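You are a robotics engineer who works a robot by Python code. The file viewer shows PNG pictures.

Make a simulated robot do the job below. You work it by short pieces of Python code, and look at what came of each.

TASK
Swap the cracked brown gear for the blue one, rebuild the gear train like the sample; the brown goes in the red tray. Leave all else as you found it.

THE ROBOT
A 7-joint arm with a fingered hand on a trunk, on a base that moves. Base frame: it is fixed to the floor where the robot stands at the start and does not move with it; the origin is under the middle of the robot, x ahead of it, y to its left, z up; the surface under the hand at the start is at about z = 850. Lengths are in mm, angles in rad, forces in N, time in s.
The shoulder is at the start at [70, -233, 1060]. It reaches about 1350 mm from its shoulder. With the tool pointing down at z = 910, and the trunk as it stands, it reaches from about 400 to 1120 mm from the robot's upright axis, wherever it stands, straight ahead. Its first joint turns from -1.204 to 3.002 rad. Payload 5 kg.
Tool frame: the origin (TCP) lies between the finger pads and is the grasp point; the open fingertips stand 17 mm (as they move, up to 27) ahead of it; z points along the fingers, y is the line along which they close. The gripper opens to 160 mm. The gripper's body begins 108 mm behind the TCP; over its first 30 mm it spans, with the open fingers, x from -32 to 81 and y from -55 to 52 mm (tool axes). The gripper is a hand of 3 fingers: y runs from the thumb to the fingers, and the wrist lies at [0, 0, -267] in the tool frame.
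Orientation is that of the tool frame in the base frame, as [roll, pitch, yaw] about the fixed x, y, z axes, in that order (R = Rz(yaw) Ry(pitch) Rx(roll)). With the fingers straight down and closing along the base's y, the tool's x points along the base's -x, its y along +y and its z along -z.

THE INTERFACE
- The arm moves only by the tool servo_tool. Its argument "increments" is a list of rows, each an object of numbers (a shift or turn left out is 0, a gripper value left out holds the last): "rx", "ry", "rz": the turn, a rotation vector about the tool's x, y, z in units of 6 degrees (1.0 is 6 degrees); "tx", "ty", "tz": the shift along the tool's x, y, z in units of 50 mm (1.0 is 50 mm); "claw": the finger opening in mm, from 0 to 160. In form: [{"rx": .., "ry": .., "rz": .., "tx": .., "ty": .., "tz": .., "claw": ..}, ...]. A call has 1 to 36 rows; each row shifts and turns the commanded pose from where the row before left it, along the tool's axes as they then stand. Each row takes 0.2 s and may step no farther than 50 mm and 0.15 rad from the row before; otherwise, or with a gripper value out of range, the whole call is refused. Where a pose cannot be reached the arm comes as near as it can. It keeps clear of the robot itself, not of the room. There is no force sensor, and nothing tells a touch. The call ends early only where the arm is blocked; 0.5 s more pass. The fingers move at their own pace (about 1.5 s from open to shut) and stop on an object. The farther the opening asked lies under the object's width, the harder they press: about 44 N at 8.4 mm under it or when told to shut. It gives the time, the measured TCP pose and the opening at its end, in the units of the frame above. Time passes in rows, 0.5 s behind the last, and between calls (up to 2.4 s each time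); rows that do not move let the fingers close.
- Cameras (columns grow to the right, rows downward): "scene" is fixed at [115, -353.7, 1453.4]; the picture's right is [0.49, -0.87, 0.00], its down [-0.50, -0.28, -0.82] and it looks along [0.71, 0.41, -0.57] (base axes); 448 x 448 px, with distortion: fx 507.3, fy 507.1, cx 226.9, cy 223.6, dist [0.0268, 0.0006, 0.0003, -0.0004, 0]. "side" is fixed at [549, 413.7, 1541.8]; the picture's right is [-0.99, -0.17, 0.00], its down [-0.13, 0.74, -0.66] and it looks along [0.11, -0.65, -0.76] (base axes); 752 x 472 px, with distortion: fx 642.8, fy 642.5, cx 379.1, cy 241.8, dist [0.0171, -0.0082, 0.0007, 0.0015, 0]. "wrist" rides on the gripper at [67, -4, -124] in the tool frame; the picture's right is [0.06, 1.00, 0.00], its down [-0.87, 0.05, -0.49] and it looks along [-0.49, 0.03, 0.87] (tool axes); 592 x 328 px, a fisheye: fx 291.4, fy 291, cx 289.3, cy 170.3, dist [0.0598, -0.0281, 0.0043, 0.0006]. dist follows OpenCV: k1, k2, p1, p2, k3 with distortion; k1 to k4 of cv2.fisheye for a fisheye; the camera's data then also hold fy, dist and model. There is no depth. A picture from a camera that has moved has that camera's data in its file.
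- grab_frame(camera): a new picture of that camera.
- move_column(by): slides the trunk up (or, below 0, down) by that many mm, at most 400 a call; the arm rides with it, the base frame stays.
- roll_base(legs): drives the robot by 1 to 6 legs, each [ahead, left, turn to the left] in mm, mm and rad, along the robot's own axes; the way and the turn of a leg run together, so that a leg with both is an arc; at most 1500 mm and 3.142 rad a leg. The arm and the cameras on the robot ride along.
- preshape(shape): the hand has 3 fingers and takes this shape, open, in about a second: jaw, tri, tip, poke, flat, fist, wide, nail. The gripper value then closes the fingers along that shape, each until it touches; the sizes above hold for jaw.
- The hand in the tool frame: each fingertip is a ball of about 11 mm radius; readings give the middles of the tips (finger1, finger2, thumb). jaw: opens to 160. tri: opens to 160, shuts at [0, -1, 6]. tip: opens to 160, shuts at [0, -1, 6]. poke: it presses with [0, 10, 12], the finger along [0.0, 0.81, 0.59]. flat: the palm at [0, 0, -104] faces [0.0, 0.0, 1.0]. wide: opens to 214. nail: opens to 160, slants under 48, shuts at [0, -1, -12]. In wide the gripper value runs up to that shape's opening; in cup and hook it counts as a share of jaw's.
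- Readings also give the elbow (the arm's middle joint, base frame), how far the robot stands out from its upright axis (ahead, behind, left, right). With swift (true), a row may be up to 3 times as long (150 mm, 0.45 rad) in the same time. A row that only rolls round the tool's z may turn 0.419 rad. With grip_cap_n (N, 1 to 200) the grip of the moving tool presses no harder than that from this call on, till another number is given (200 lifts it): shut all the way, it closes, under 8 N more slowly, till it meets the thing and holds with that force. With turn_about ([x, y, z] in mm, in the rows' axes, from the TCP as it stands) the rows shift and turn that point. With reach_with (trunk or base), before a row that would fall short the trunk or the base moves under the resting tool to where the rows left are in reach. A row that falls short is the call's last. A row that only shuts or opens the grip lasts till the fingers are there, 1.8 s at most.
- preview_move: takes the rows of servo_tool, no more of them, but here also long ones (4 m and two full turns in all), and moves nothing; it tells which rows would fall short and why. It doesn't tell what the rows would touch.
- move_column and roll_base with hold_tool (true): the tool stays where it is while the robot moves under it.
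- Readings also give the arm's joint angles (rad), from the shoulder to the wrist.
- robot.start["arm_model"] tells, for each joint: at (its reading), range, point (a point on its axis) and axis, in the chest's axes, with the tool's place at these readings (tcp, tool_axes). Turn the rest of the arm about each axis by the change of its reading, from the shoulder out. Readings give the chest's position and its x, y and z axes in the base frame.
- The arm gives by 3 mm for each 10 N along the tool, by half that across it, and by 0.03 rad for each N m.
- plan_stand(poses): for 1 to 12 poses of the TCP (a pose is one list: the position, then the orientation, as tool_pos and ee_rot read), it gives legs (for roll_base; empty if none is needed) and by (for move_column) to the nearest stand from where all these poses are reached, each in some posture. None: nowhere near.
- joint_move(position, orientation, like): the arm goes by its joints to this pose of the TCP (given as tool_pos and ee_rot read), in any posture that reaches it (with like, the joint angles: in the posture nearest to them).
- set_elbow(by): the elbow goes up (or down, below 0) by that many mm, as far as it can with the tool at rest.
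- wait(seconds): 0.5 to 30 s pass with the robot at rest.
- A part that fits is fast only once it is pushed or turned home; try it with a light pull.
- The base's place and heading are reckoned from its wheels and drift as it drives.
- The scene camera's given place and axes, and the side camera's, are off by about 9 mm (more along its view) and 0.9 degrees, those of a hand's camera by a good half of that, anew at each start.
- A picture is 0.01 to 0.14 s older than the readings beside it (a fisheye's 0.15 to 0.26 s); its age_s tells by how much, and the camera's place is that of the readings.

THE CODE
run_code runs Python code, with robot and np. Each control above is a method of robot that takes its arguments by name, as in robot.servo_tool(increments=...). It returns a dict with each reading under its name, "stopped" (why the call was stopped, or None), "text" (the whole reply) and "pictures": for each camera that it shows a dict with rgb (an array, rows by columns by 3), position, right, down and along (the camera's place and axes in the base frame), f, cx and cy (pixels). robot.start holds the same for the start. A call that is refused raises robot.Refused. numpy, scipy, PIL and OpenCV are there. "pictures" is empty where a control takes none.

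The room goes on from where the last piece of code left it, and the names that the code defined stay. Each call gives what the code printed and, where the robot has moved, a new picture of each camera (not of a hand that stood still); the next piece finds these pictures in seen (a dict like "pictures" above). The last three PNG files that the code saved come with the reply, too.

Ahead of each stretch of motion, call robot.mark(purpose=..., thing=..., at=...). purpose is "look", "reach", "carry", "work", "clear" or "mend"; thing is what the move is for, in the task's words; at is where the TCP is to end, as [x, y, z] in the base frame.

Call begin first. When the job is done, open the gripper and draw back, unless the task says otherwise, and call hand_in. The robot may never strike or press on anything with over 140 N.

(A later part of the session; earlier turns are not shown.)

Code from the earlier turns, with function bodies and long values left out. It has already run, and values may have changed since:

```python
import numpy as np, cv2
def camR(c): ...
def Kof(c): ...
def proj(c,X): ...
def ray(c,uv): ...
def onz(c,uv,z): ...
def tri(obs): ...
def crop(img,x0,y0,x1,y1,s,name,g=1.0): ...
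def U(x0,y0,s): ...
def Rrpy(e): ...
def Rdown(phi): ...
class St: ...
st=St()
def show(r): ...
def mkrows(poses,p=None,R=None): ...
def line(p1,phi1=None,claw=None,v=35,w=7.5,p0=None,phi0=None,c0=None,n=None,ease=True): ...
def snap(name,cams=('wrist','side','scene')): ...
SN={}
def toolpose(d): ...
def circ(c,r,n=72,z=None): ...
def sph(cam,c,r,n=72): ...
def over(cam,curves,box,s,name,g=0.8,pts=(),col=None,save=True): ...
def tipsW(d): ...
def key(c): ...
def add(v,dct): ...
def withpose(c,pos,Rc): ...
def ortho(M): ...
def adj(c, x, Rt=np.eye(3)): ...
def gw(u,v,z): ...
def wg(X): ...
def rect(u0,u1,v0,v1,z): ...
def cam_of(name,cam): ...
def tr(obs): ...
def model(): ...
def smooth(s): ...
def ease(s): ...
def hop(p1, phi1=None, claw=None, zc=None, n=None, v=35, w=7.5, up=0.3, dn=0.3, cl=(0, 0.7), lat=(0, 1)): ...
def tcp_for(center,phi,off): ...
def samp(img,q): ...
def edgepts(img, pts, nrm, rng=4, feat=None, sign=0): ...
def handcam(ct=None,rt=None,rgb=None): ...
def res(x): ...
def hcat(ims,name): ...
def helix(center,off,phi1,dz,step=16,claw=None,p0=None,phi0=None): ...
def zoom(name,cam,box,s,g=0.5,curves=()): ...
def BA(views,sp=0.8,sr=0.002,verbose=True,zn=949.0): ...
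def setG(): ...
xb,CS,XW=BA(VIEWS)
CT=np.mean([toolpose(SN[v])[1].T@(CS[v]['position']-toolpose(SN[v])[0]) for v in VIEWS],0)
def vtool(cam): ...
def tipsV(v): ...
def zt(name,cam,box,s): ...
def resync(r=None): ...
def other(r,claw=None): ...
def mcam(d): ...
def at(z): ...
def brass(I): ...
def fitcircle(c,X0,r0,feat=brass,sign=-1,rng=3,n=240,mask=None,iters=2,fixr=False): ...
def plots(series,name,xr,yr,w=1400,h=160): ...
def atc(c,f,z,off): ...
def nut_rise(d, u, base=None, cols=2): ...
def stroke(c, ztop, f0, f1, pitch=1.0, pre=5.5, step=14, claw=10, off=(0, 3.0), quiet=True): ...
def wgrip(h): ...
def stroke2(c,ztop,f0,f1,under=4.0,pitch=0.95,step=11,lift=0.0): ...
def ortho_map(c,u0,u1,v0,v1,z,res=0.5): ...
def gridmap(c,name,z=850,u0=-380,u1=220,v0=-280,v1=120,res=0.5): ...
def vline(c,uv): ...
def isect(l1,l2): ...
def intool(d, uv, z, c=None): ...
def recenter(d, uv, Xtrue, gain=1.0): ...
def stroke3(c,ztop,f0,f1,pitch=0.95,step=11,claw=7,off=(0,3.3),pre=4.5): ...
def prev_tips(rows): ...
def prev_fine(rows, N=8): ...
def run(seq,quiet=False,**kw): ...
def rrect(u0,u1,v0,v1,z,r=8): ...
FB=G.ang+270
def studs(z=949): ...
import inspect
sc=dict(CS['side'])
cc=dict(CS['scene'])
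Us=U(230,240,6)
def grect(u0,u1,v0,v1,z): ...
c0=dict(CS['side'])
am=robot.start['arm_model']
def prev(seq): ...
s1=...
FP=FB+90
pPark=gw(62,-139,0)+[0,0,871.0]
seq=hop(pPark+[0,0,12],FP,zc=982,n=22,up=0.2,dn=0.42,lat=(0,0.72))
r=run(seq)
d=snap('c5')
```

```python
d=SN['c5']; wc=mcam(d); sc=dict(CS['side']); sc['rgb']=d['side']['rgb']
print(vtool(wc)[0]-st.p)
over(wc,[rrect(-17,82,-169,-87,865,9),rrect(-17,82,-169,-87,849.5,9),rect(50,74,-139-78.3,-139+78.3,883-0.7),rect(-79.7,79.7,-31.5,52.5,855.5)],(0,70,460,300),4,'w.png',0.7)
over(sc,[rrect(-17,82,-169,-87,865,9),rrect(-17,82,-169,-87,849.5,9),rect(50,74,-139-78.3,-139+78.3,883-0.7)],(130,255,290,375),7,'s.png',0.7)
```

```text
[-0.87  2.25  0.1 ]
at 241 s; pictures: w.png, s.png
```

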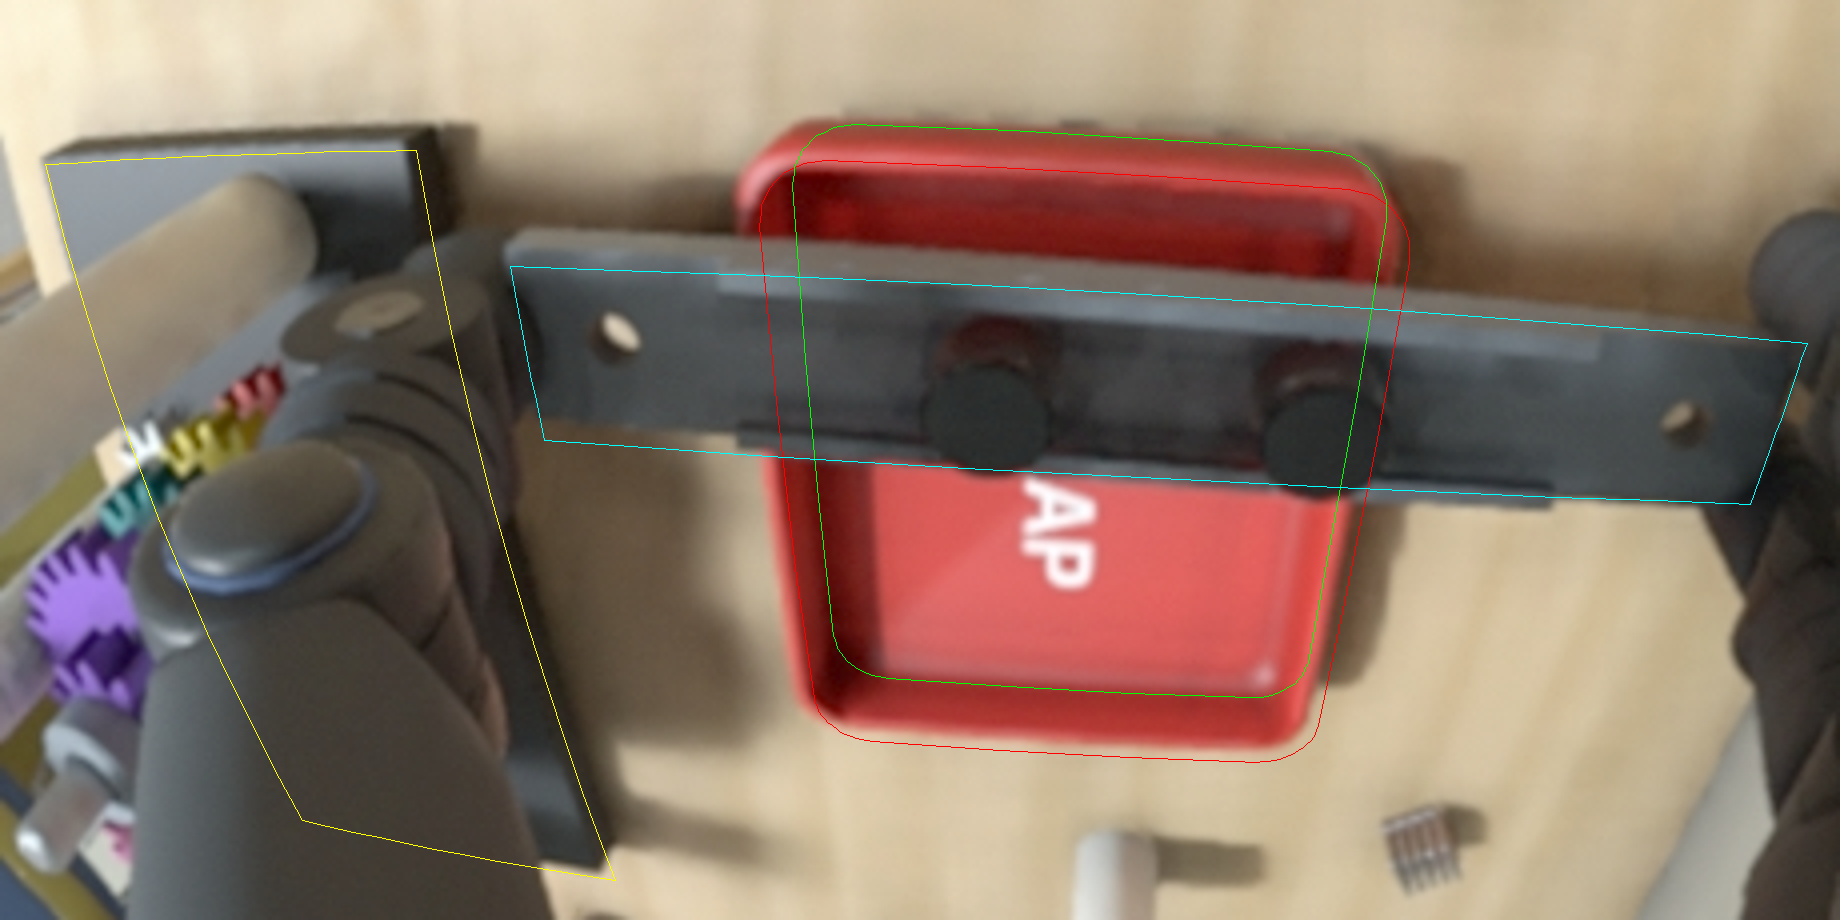

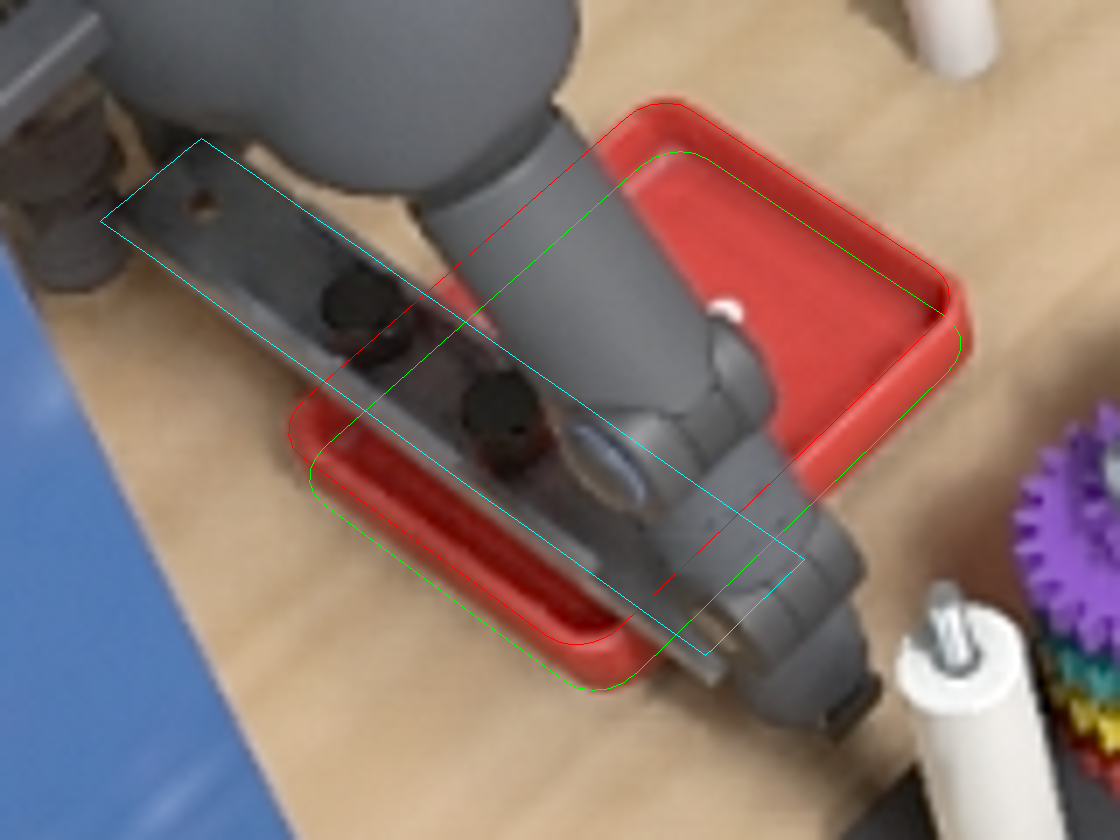

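```python
from scipy.optimize import least_squares
from scipy.spatial import cKDTree
from scipy import ndimage as ndi
def redness(rgb):
    a=rgb.astype(float); return (a[...,0]-a[...,1])/(a.sum(-1)+30)
def contour_pts(img,lev,box):
    x0,y0,x1,y1=box; a=cv2.resize(img[y0:y1,x0:x1].astype(np.float32),None,fx=6,fy=6,interpolation=cv2.INTER_CUBIC)
    m=ndi.binary_fill_holes(a>lev).astype(np.uint8); cs,_=cv2.findContours(m,cv2.RETR_EXTERNAL,cv2.CHAIN_APPROX_NONE)
    cs=[c[:,0] for c in cs if len(c)>200]
    return (np.concatenate(cs)+.5)/6-.5+[x0,y0]
obs=[]
for n,cam,box in (('s0','side',(165,262,275,358)),('c5','wrist',(178,92,360,262))):
    d=SN[n]; c=mcam(d) if cam=='wrist' else dict(CS[cam],rgb=d[cam]['rgb'])
    P=contour_pts(redness(c['rgb']),0.17 if cam=='side' else 0.13,box)[::8]; obs.append((c,P))
def sil(c,x):
    u0,u1,v0,v1,zt,tp,r=x
    pts=np.concatenate([proj(c,rrect(u0,u1,v0,v1,zt-0.7,r)),proj(c,rrect(u0+tp,u1-tp,v0+tp,v1-tp,849.8,r))])
    return pts
def res(x):
    out=[]
    for c,P in obs:
        pts=sil(c,x)
        if c['model']=='fisheye':
            f=lambda q:(lambda Y:Y[:,:2]/Y[:,2:]*250)(ray(c,q)@camR(c).T)
            pts=f(pts); P=f(P)
        from scipy.spatial import ConvexHull
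        h=ConvexHull(pts); out.append((P@h.equations[:,:2].T+h.equations[:,2]).max(1))
    return np.concatenate(out)
s=least_squares(res,[-15,84,-167,-85,865,2,9],loss='cauchy',f_scale=0.4,diff_step=None,x_scale=1.0)
print(s.x,np.median(abs(s.fun)))
x=s.x
over(obs[1][0],[rrect(*x[:4],x[4],x[6]),rrect(x[0]+x[5],x[1]-x[5],x[2]+x[5],x[3]-x[5],849.8,x[6])],(150,70,400,300),4,'w.png',0.7)
over(obs[0][0],[rrect(*x[:4],x[4],x[6]),rrect(x[0]+x[5],x[1]-x[5],x[2]+x[5],x[3]-x[5],849.8,x[6])],(150,255,290,375),7,'s.png',0.7)
```

```text
[ -12.37   83.43 -168.21  -84.23  867.72    0.62    6.3 ] 2.1202275864595848
at 241 s; pictures: w.png, s.png
```

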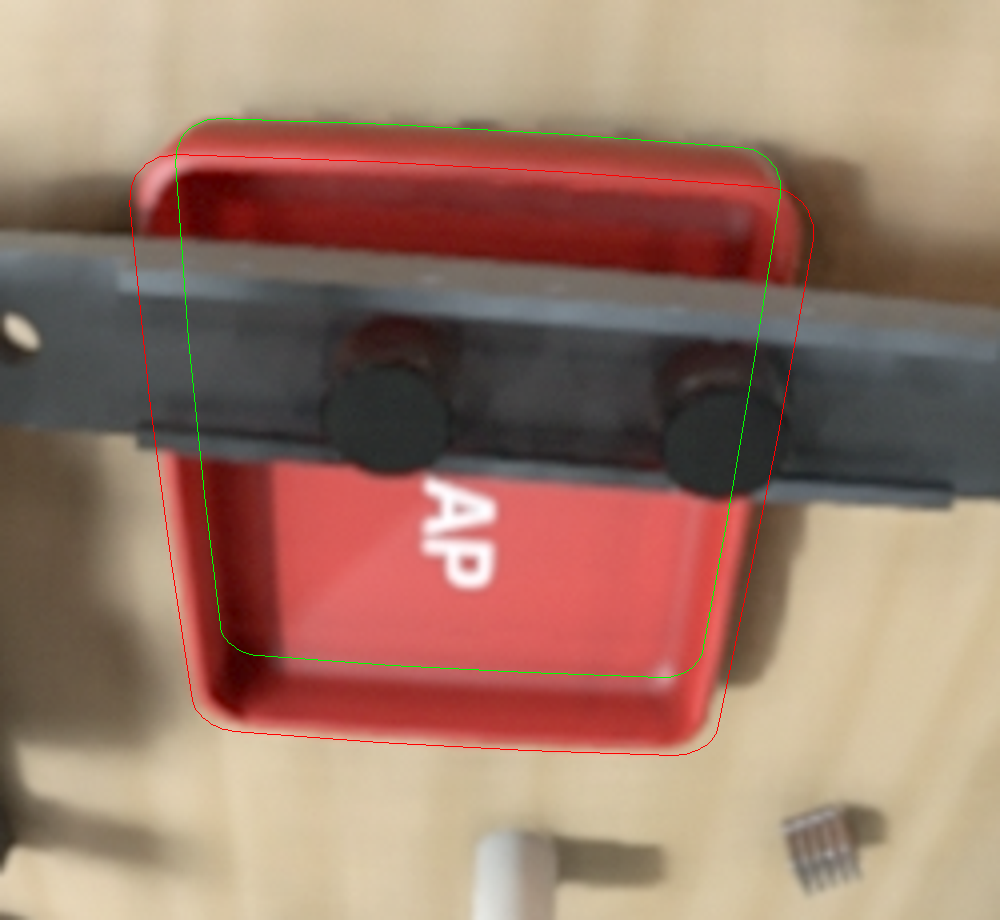

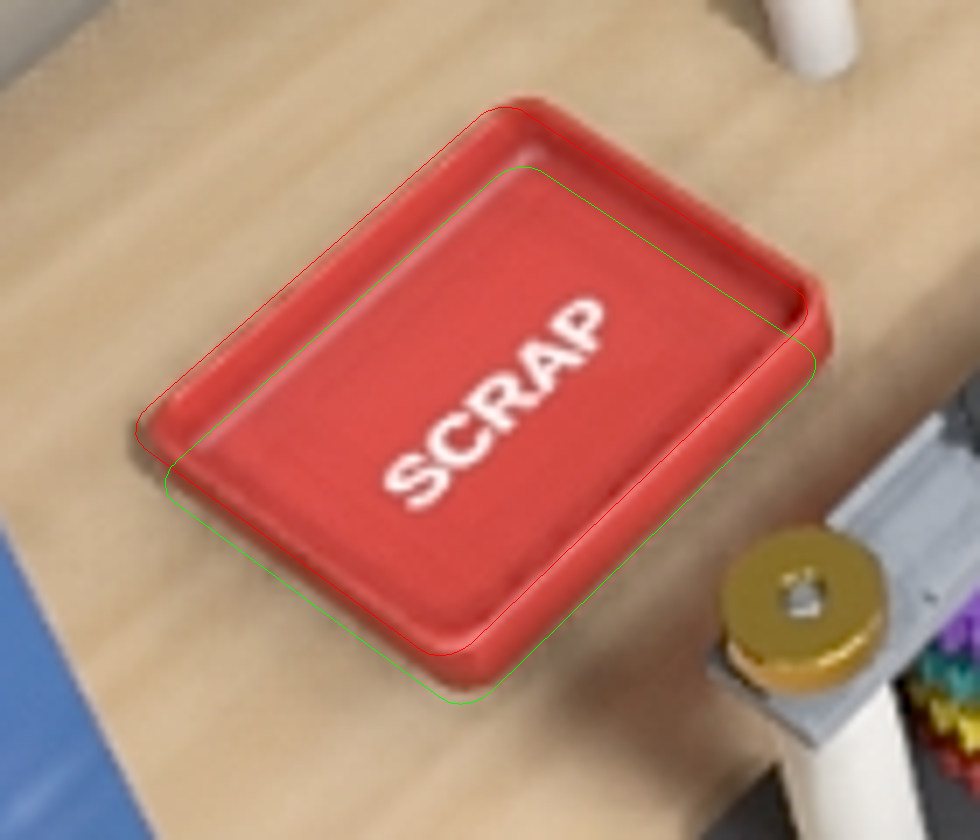

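```python
r=run(line(pPark+[0,0,3],n=2)+line(pPark,p0=pPark+[0,0,3],n=2))
d=snap('c6')
def shift(a,b,box):
    x0,y0,x1,y1=box; A=cv2.cvtColor(a,cv2.COLOR_RGB2GRAY).astype(np.float32); B=cv2.cvtColor(b,cv2.COLOR_RGB2GRAY).astype(np.float32)
    W=np.array([[1,0,x0],[0,1,y0]],np.float32)
    cc_,W=cv2.findTransformECC(A[y0:y1,x0:x1],B,W,cv2.MOTION_TRANSLATION,(3,100,1e-5),None,3)
    return np.round(W[:,2]-[x0,y0],2),round(cc_,3)
for box in ((146,146,163,162),(413,167,430,183),(230,150,268,184),(312,157,350,190)):
    try: print(shift(SN['c5']['wrist']['rgb'],d['wrist']['rgb'],box))
    except Exception as e: print('x')
crop(d['side']['rgb'],120,240,300,390,6,'s.png',0.7)
crop(d['wrist']['rgb'],100,60,500,280,4,'w.png',0.7)
```

```text
t 242.3 stop None pos [859.4, 10.1, 873.1] d [-1.48  0.28  2.1 ] rot err(deg) [ 0.04 -0.18 -0.04] w 156.2
   tips [[15.1, 86.0, 7.5], [-14.7, 86.7, 6.6], [0.6, -88.6, 5.9]] q [2.253, 0.086, -2.396, 1.489, -0.867, 0.728, -2.862]
x
(array([ 0.98, -1.81]), 0.668)
(array([-0.33,  0.2 ]), 0.844)
(array([-0.24,  0.14]), 0.881)
at 242 s; pictures: scene, wrist, side, s.png, w.png
```

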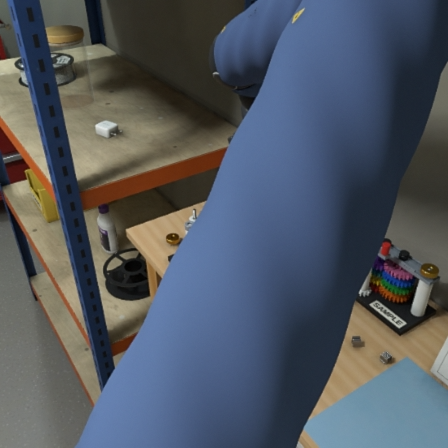

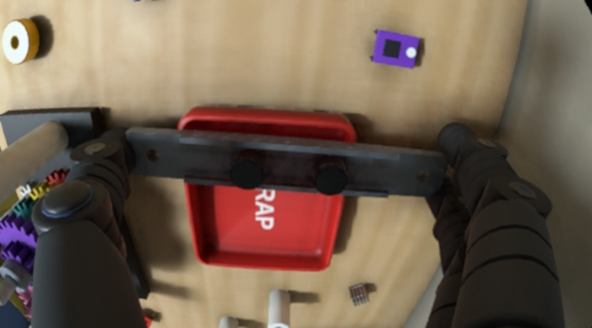

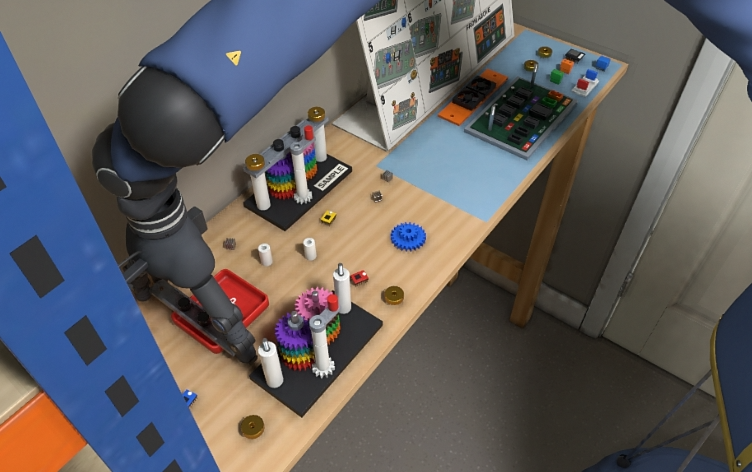

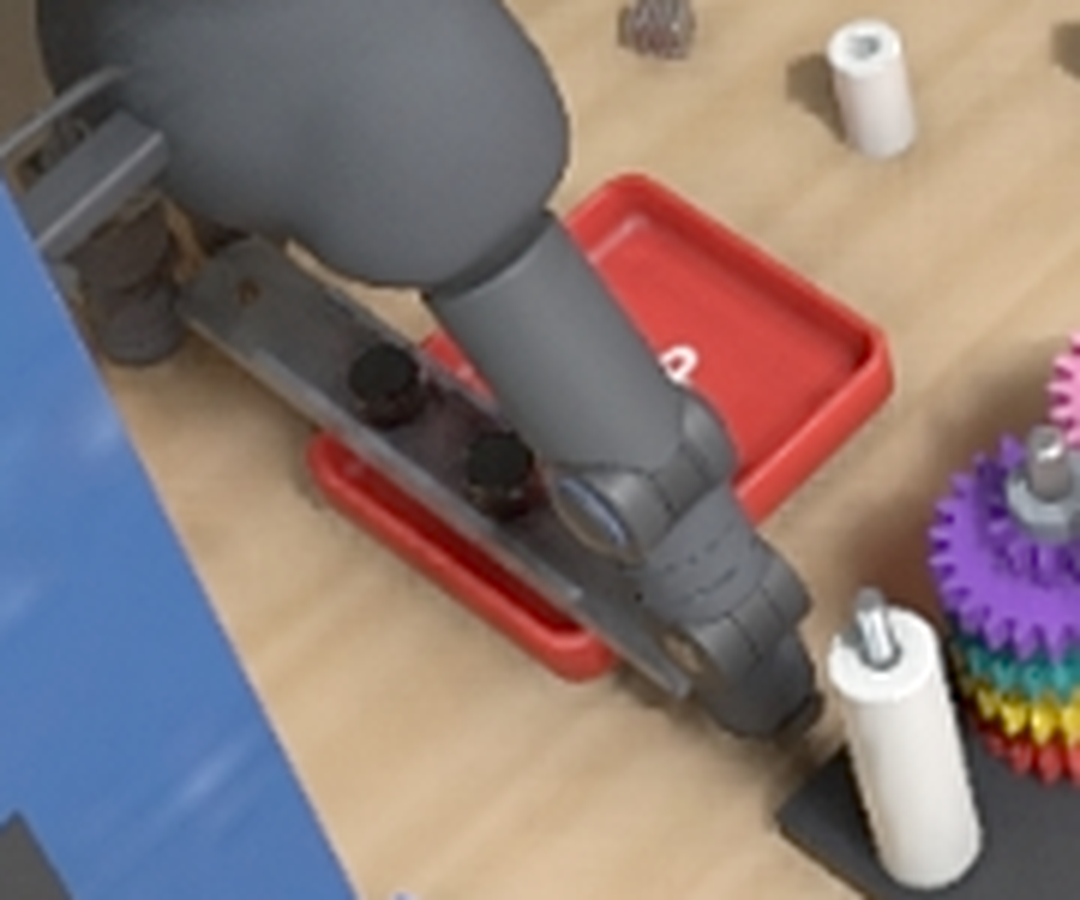

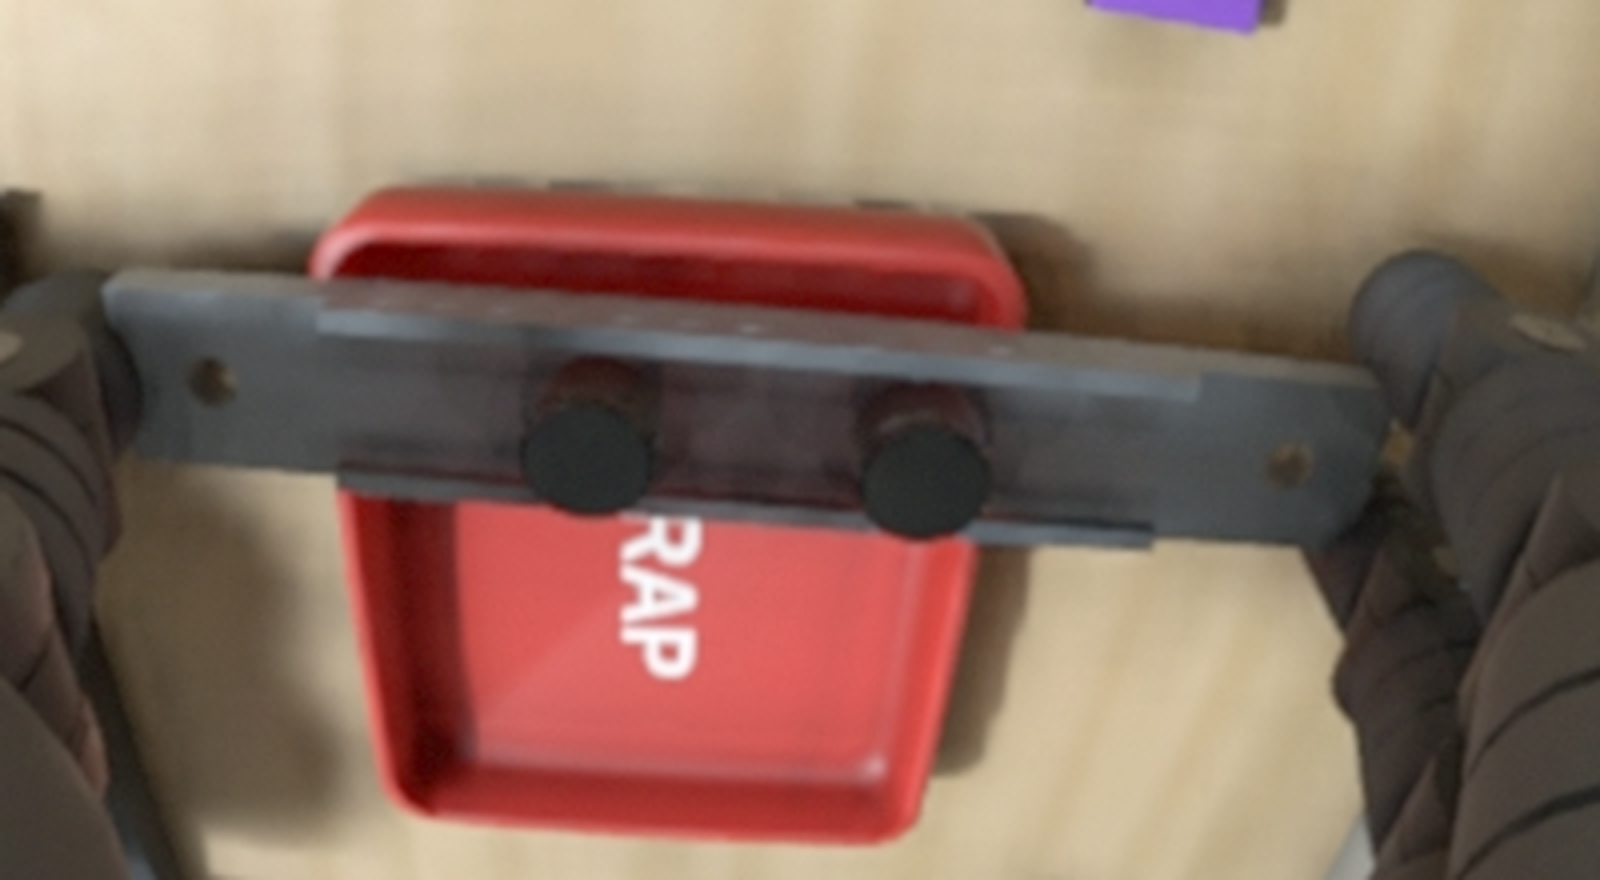

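```python
a,b=SN['c5'],SN['c6']
def shift(a,b,box,init=(0,0),mode=cv2.MOTION_TRANSLATION):
    x0,y0,x1,y1=box; A=cv2.cvtColor(a,cv2.COLOR_RGB2GRAY).astype(np.float32); B=cv2.cvtColor(b,cv2.COLOR_RGB2GRAY).astype(np.float32)
    W=np.array([[1,0,x0+init[0]],[0,1,y0+init[1]]],np.float32)
    cc_,W=cv2.findTransformECC(A[y0:y1,x0:x1],B,W,mode,(3,100,1e-5),None,3)
    return np.round(W[:,2]-[x0,y0],2),round(cc_,3)
for box in ((207,310,236,342),(175,292,210,324),(135,185,182,235),(225,335,248,355)):
    c=np.array([(box[0]+box[2])/2,(box[1]+box[3])/2]); z={207:920,175:890,135:1060,225:890}[box[0]]
    X=onz(CS['side'],c,z); e=proj(CS['side'],X-[0,0,12])[0]-c
    try: print(shift(a['side']['rgb'],b['side']['rgb'],box,e),'expected',e)
    except Exception as ex: print('x')
# wrist: purple driver on the table
for uv5,uv6 in (((401,49.3),(411.5,52.3)),):
    pass
def blob(rgb,box,f):
    x0,y0,x1,y1=box; w=f(rgb[y0:y1,x0:x1].astype(float)); yy,xx=np.mgrid[y0:y1,x0:x1]; return np.array([(w*xx).sum(),(w*yy).sum()])/w.sum()
pur=lambda a:np.clip((a[...,2]-a[...,1]+10)/50,0,1)
p5=blob(a['wrist']['rgb'],(355,20,425,75),pur); p6=blob(b['wrist']['rgb'],(360,20,430,78),pur)
hc=handcam(); 
r5=ray(hc,p5)[0]; r6=ray(hc,p6)[0]
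h5=883-856-CT[2]
print(p5,p6, r5[:2]/r5[2]*h5, r6[:2]/r6[2]*(h5-12), 'implied descent', h5-np.linalg.norm(r5[:2]/r5[2]*h5)/np.linalg.norm(r6[:2]/r6[2]))
```

```text
(array([1.98, 3.93]), 0.957) expected [1.94 5.61]
(array([1.06, 3.02]), 0.937) expected [2.14 5.45]
(array([2.59, 6.12]), 0.99) expected [2.99 7.74]
(array([1.54, 3.47]), 0.866) expected [1.72 5.26]
[385.28  45.86] [394.87  48.66] [-8.05 47.94] [-7.96 48.65] implied descent 13.836084428812597
at 242 s; pictures: none, as the robot has not moved
```

```python
pPark=st.p.copy(); pPark[2]=873.6
robot.mark(purpose='clear',thing='bridge of the gearbox',at=list(map(float,pPark+[0,0,75])))
r=run([(pPark,FP,151),(pPark,FP,160)],grip_cap_n=200)
d=snap('c7')
r=run(line(pPark+[0,0,12],n=2,ease=False)+line(pPark+[0,0,75],p0=pPark+[0,0,12],n=3))
r=other(robot.preshape(shape='nail'),160)
d=snap('c8')
crop(d['side']['rgb'],120,240,400,420,5,'s.png',0.7)
crop(d['wrist']['rgb'],100,20,500,260,4,'w.png',0.7)
```

```text
t 243.5 stop None pos [859.2, 9.8, 873.3] d [-1.68 -0.02 -0.3 ] rot err(deg) [-0.17 -0.21 -0.04] w 159.7
   tips [[14.5, 88.3, 7.4], [-15.0, 89.5, 7.2], [-0.2, -91.2, 5.2]] q [2.257, 0.084, -2.396, 1.491, -0.867, 0.724, -2.861]
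t 245.0 stop None pos [861.3, 8.8, 949.0] d [ 0.42 -1.02  0.4 ] rot err(deg) [ 0.06 -0.39 -0.04] w 159.5
   tips [[15.2, 88.4, 5.7], [-14.1, 89.4, 6.8], [0.4, -90.9, 6.5]] q [2.335, 0.07, -2.4, 1.449, -0.906, 0.831, -2.904]
t 245.9 stop None pos [861.2, 8.9, 949.0] d [ 0.32 -0.92  0.4 ] rot err(deg) [-0.04 -0.34 -0.04] w 159.5
   tips [[14.9, 90.3, 5.9], [-14.9, 91.5, 7.5], [0.4, -92.1, 5.0]] q [2.337, 0.07, -2.4, 1.449, -0.906, 0.831, -2.904]
at 246 s; pictures: scene, wrist, side, s.png, w.png
```

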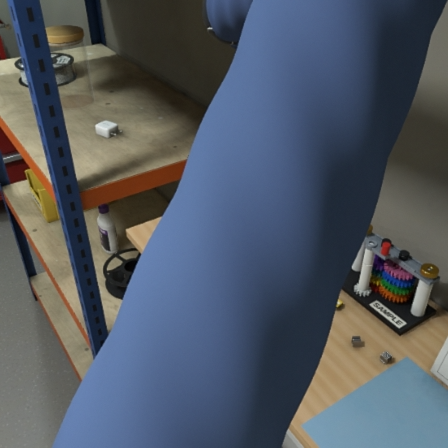

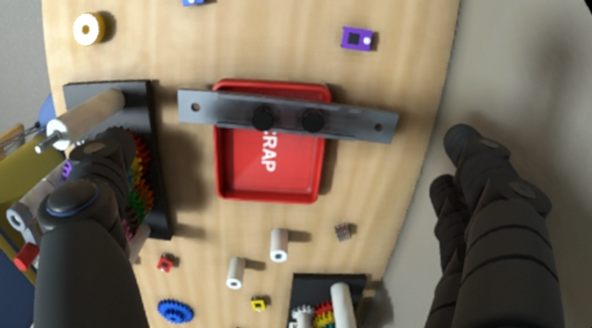

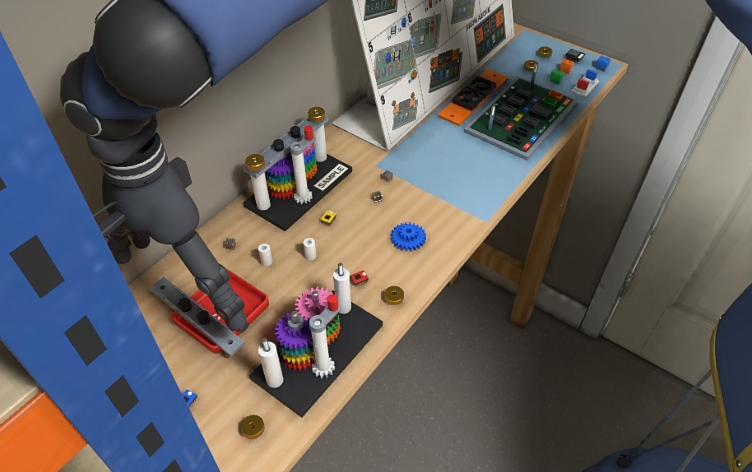

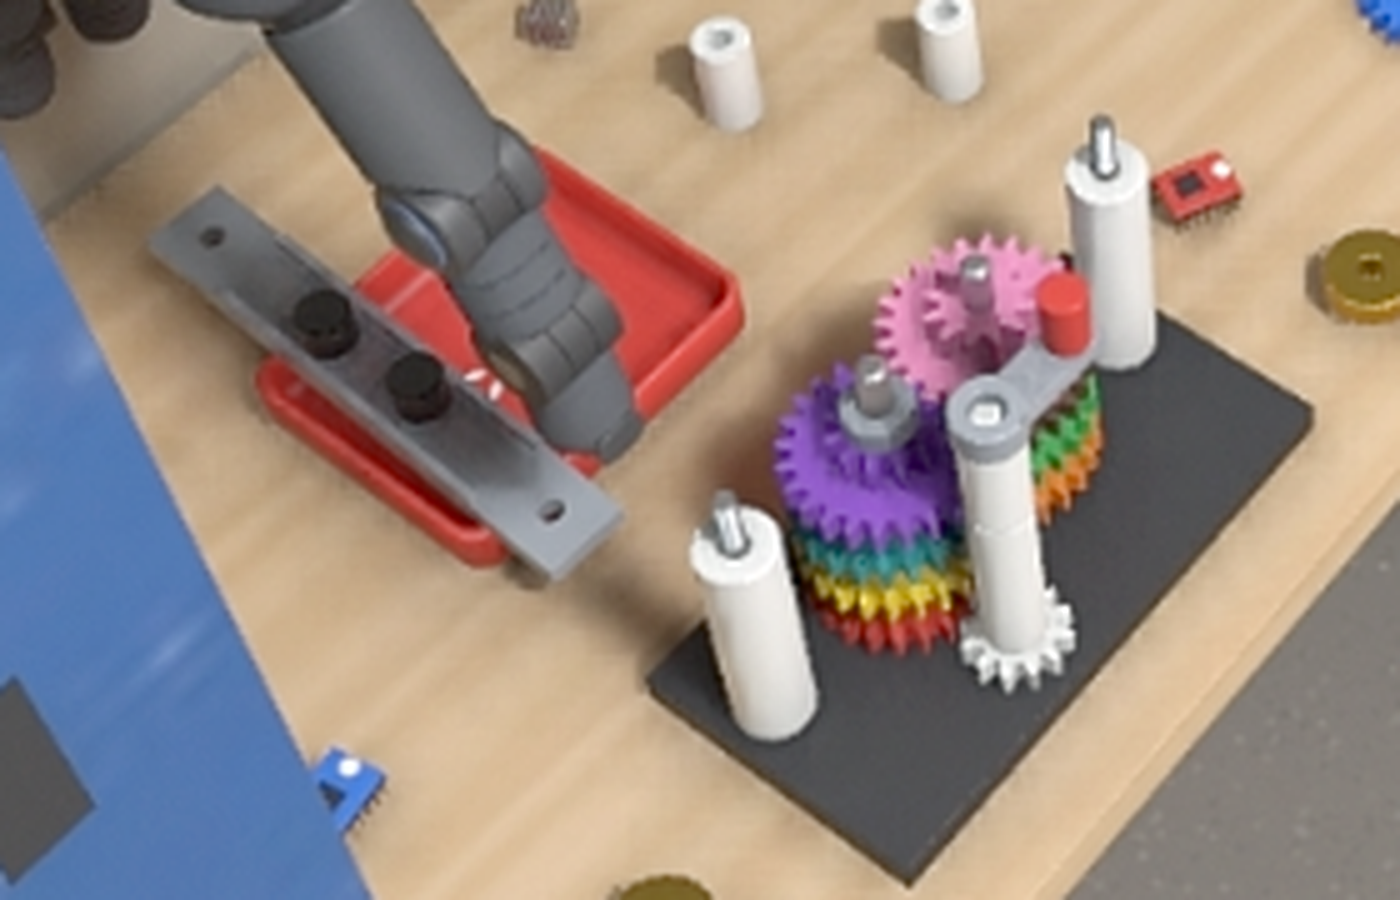

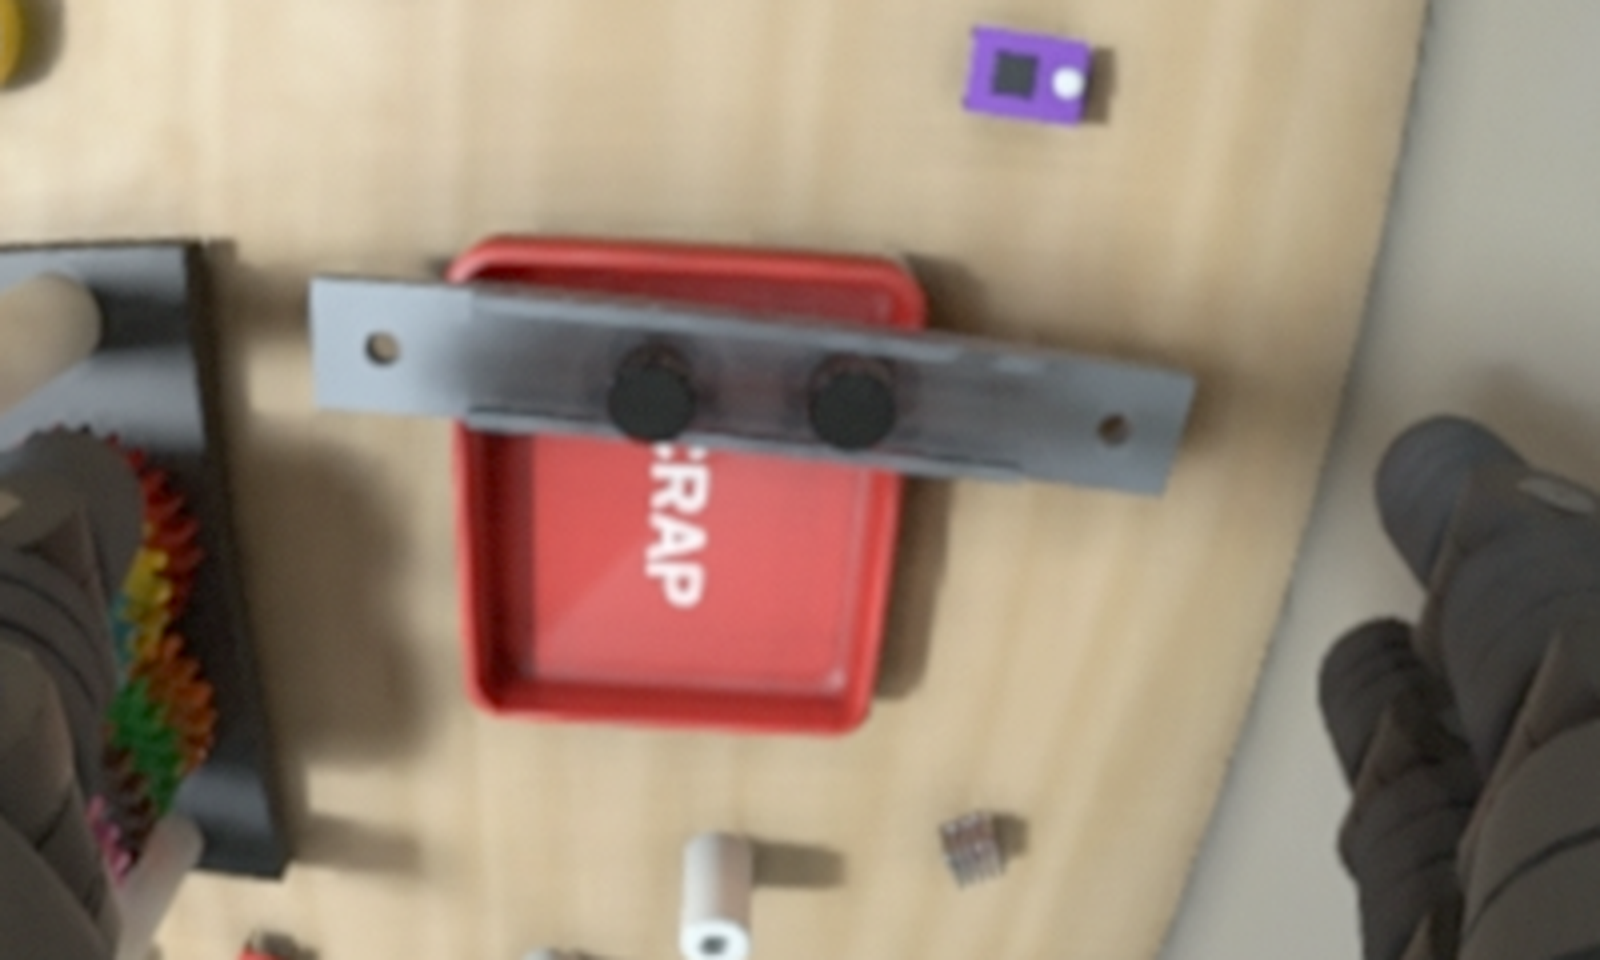

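```python
A1=gw(18.2,0,0); A2=gw(-18.2,0,0); F2=447.5
robot.mark(purpose='reach',thing='pink gear (lies over the brown one)',at=[float(A2[0]),float(A2[1]),921.])
r=run(hop(A2+[0,0,988],F2,claw=38,zc=1008,n=12,up=0.35,dn=0.25,cl=(0,0.7),lat=(0.05,0.95)))
d=snap('d0')
crop(d['side']['rgb'],220,220,420,420,5,'s.png',0.7)
crop(d['wrist']['rgb'],170,20,430,220,6,'w.png',0.7)
print(r['elbow'])
```

```text
t 248.8 stop None pos [699.1, 0.9, 986.7] d [-1.58 -0.02 -1.3 ] rot err(deg) [-0.14 -0.54  0.25] w 35.5
   tips [[14.9, 29.0, -10.6], [-15.0, 28.9, -10.5], [0.1, -31.7, -14.5]] q [2.616, 0.126, -2.445, 1.871, -0.637, 0.803, -3.007]
[375.2, -280.0, 1530.5]
at 249 s; pictures: scene, wrist, side, s.png, w.png
```

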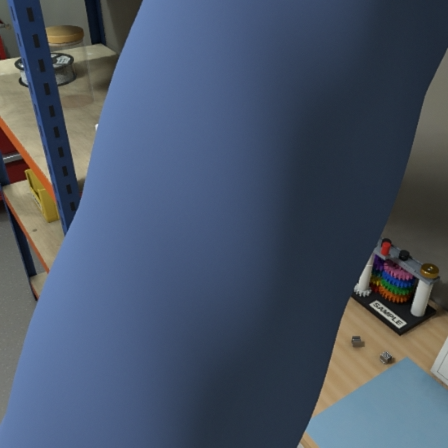

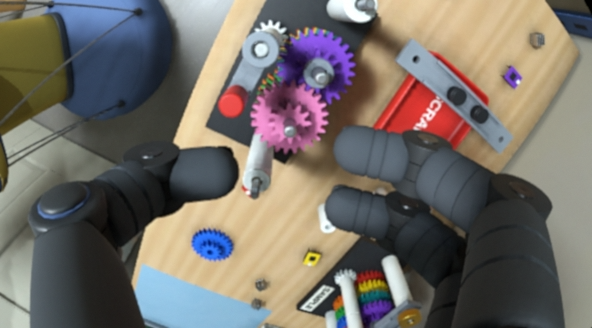

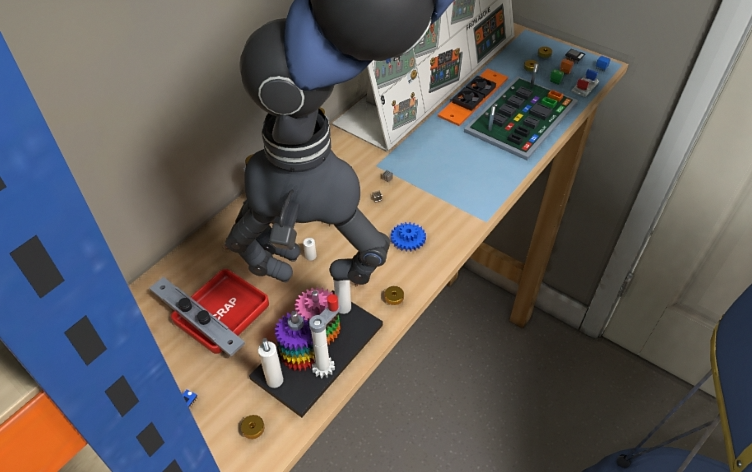

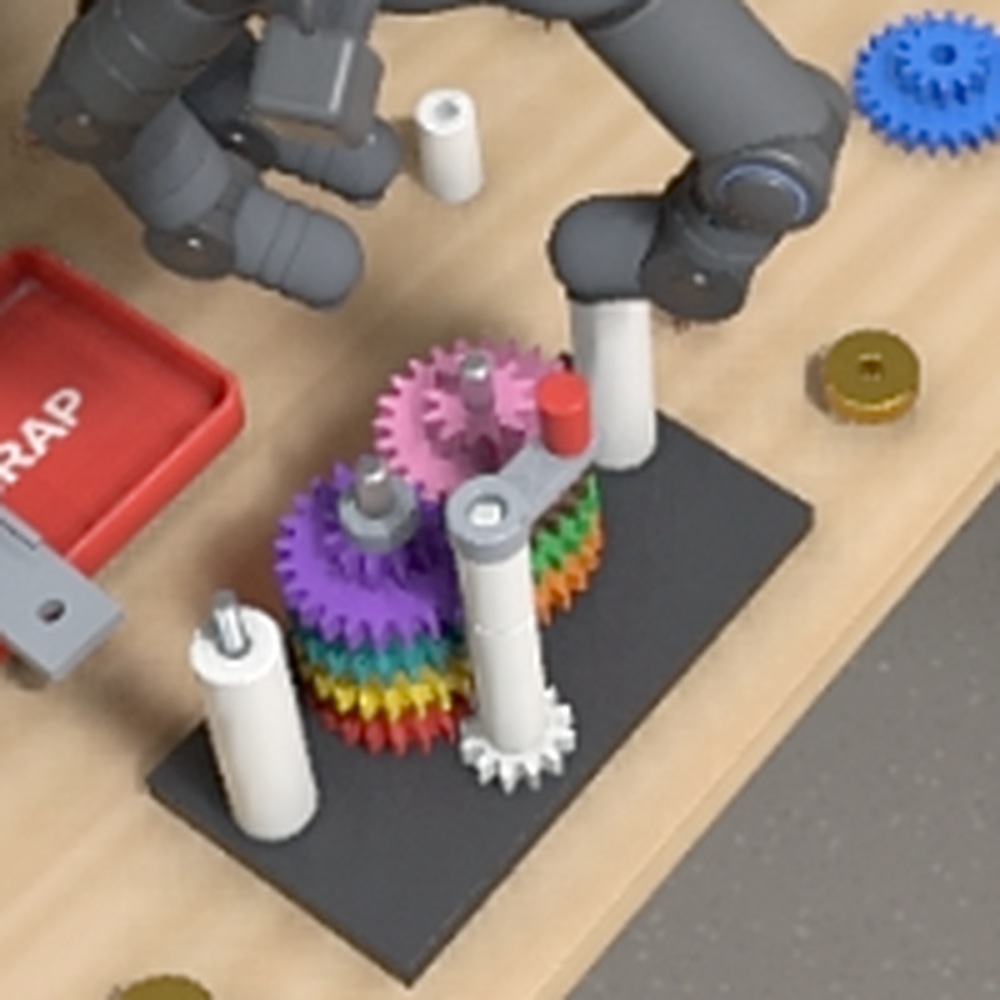

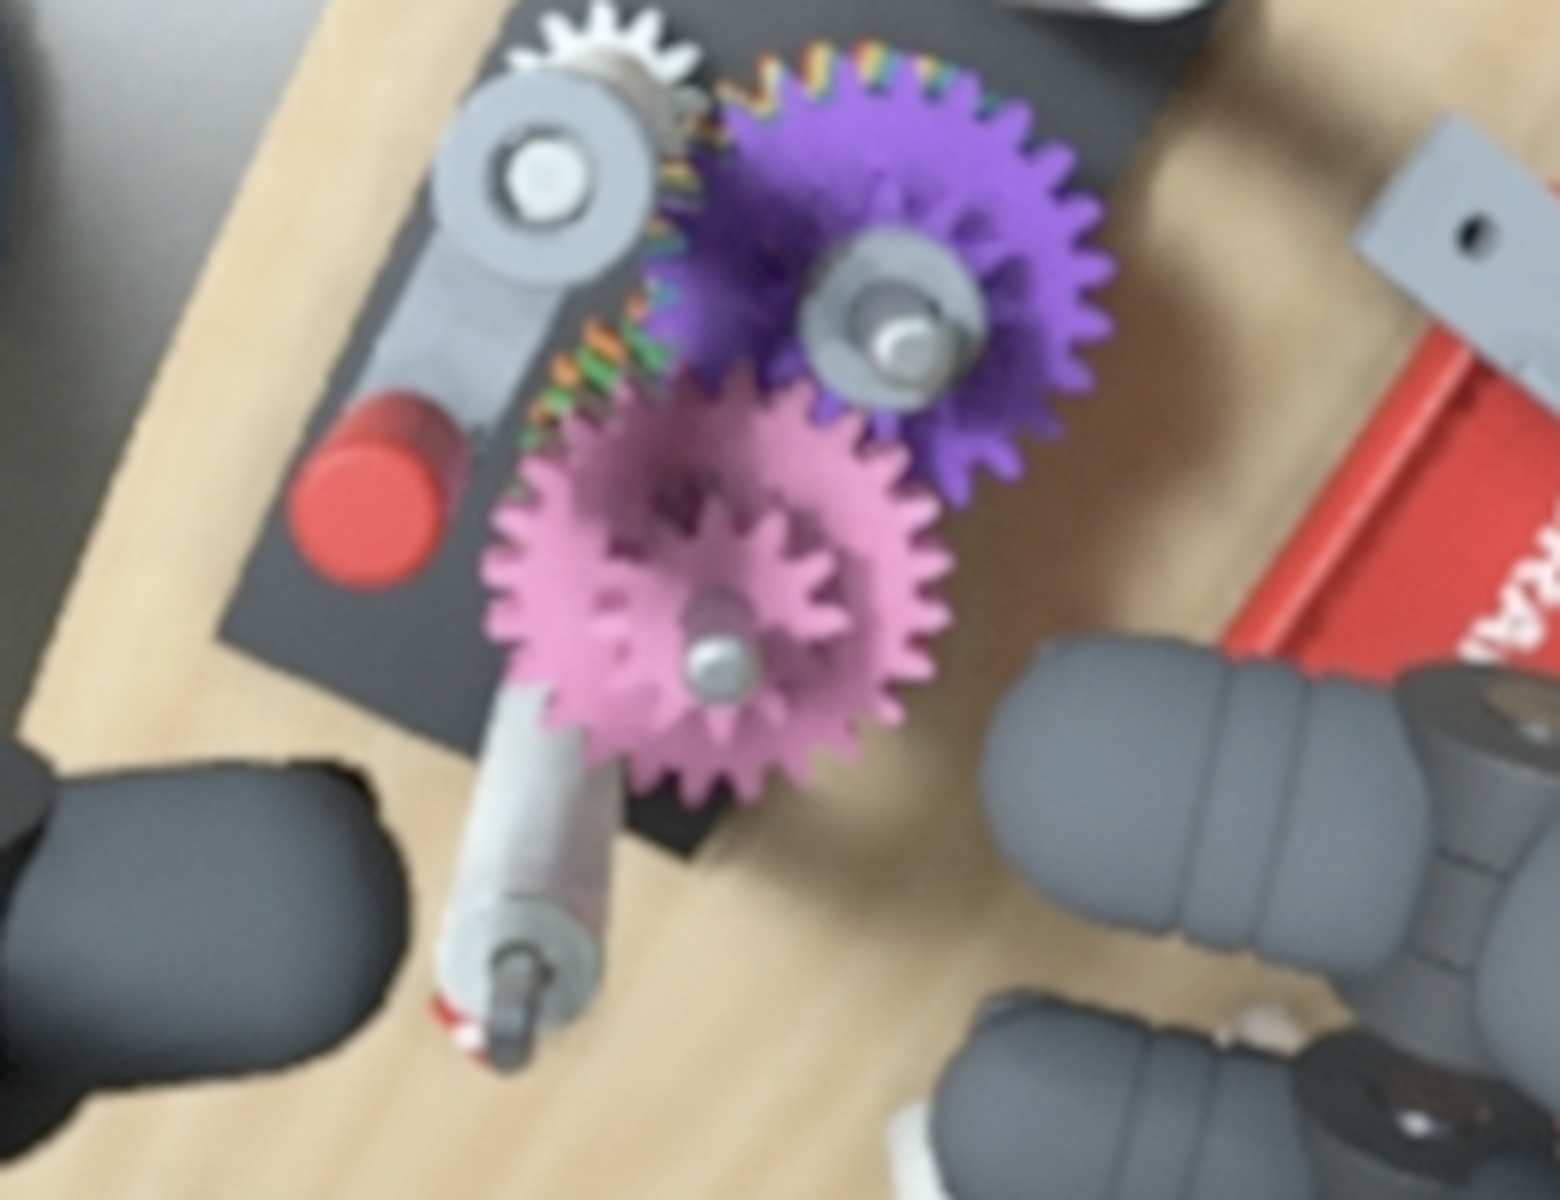

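```python
d=SN['d0']
crop(d['side']['rgb'],235,225,400,300,10,'s.png',0.5)
crop(d['wrist']['rgb'],130,110,440,260,6,'w.png',0.4)
```

```text
at 249 s; pictures: s.png, w.png
```

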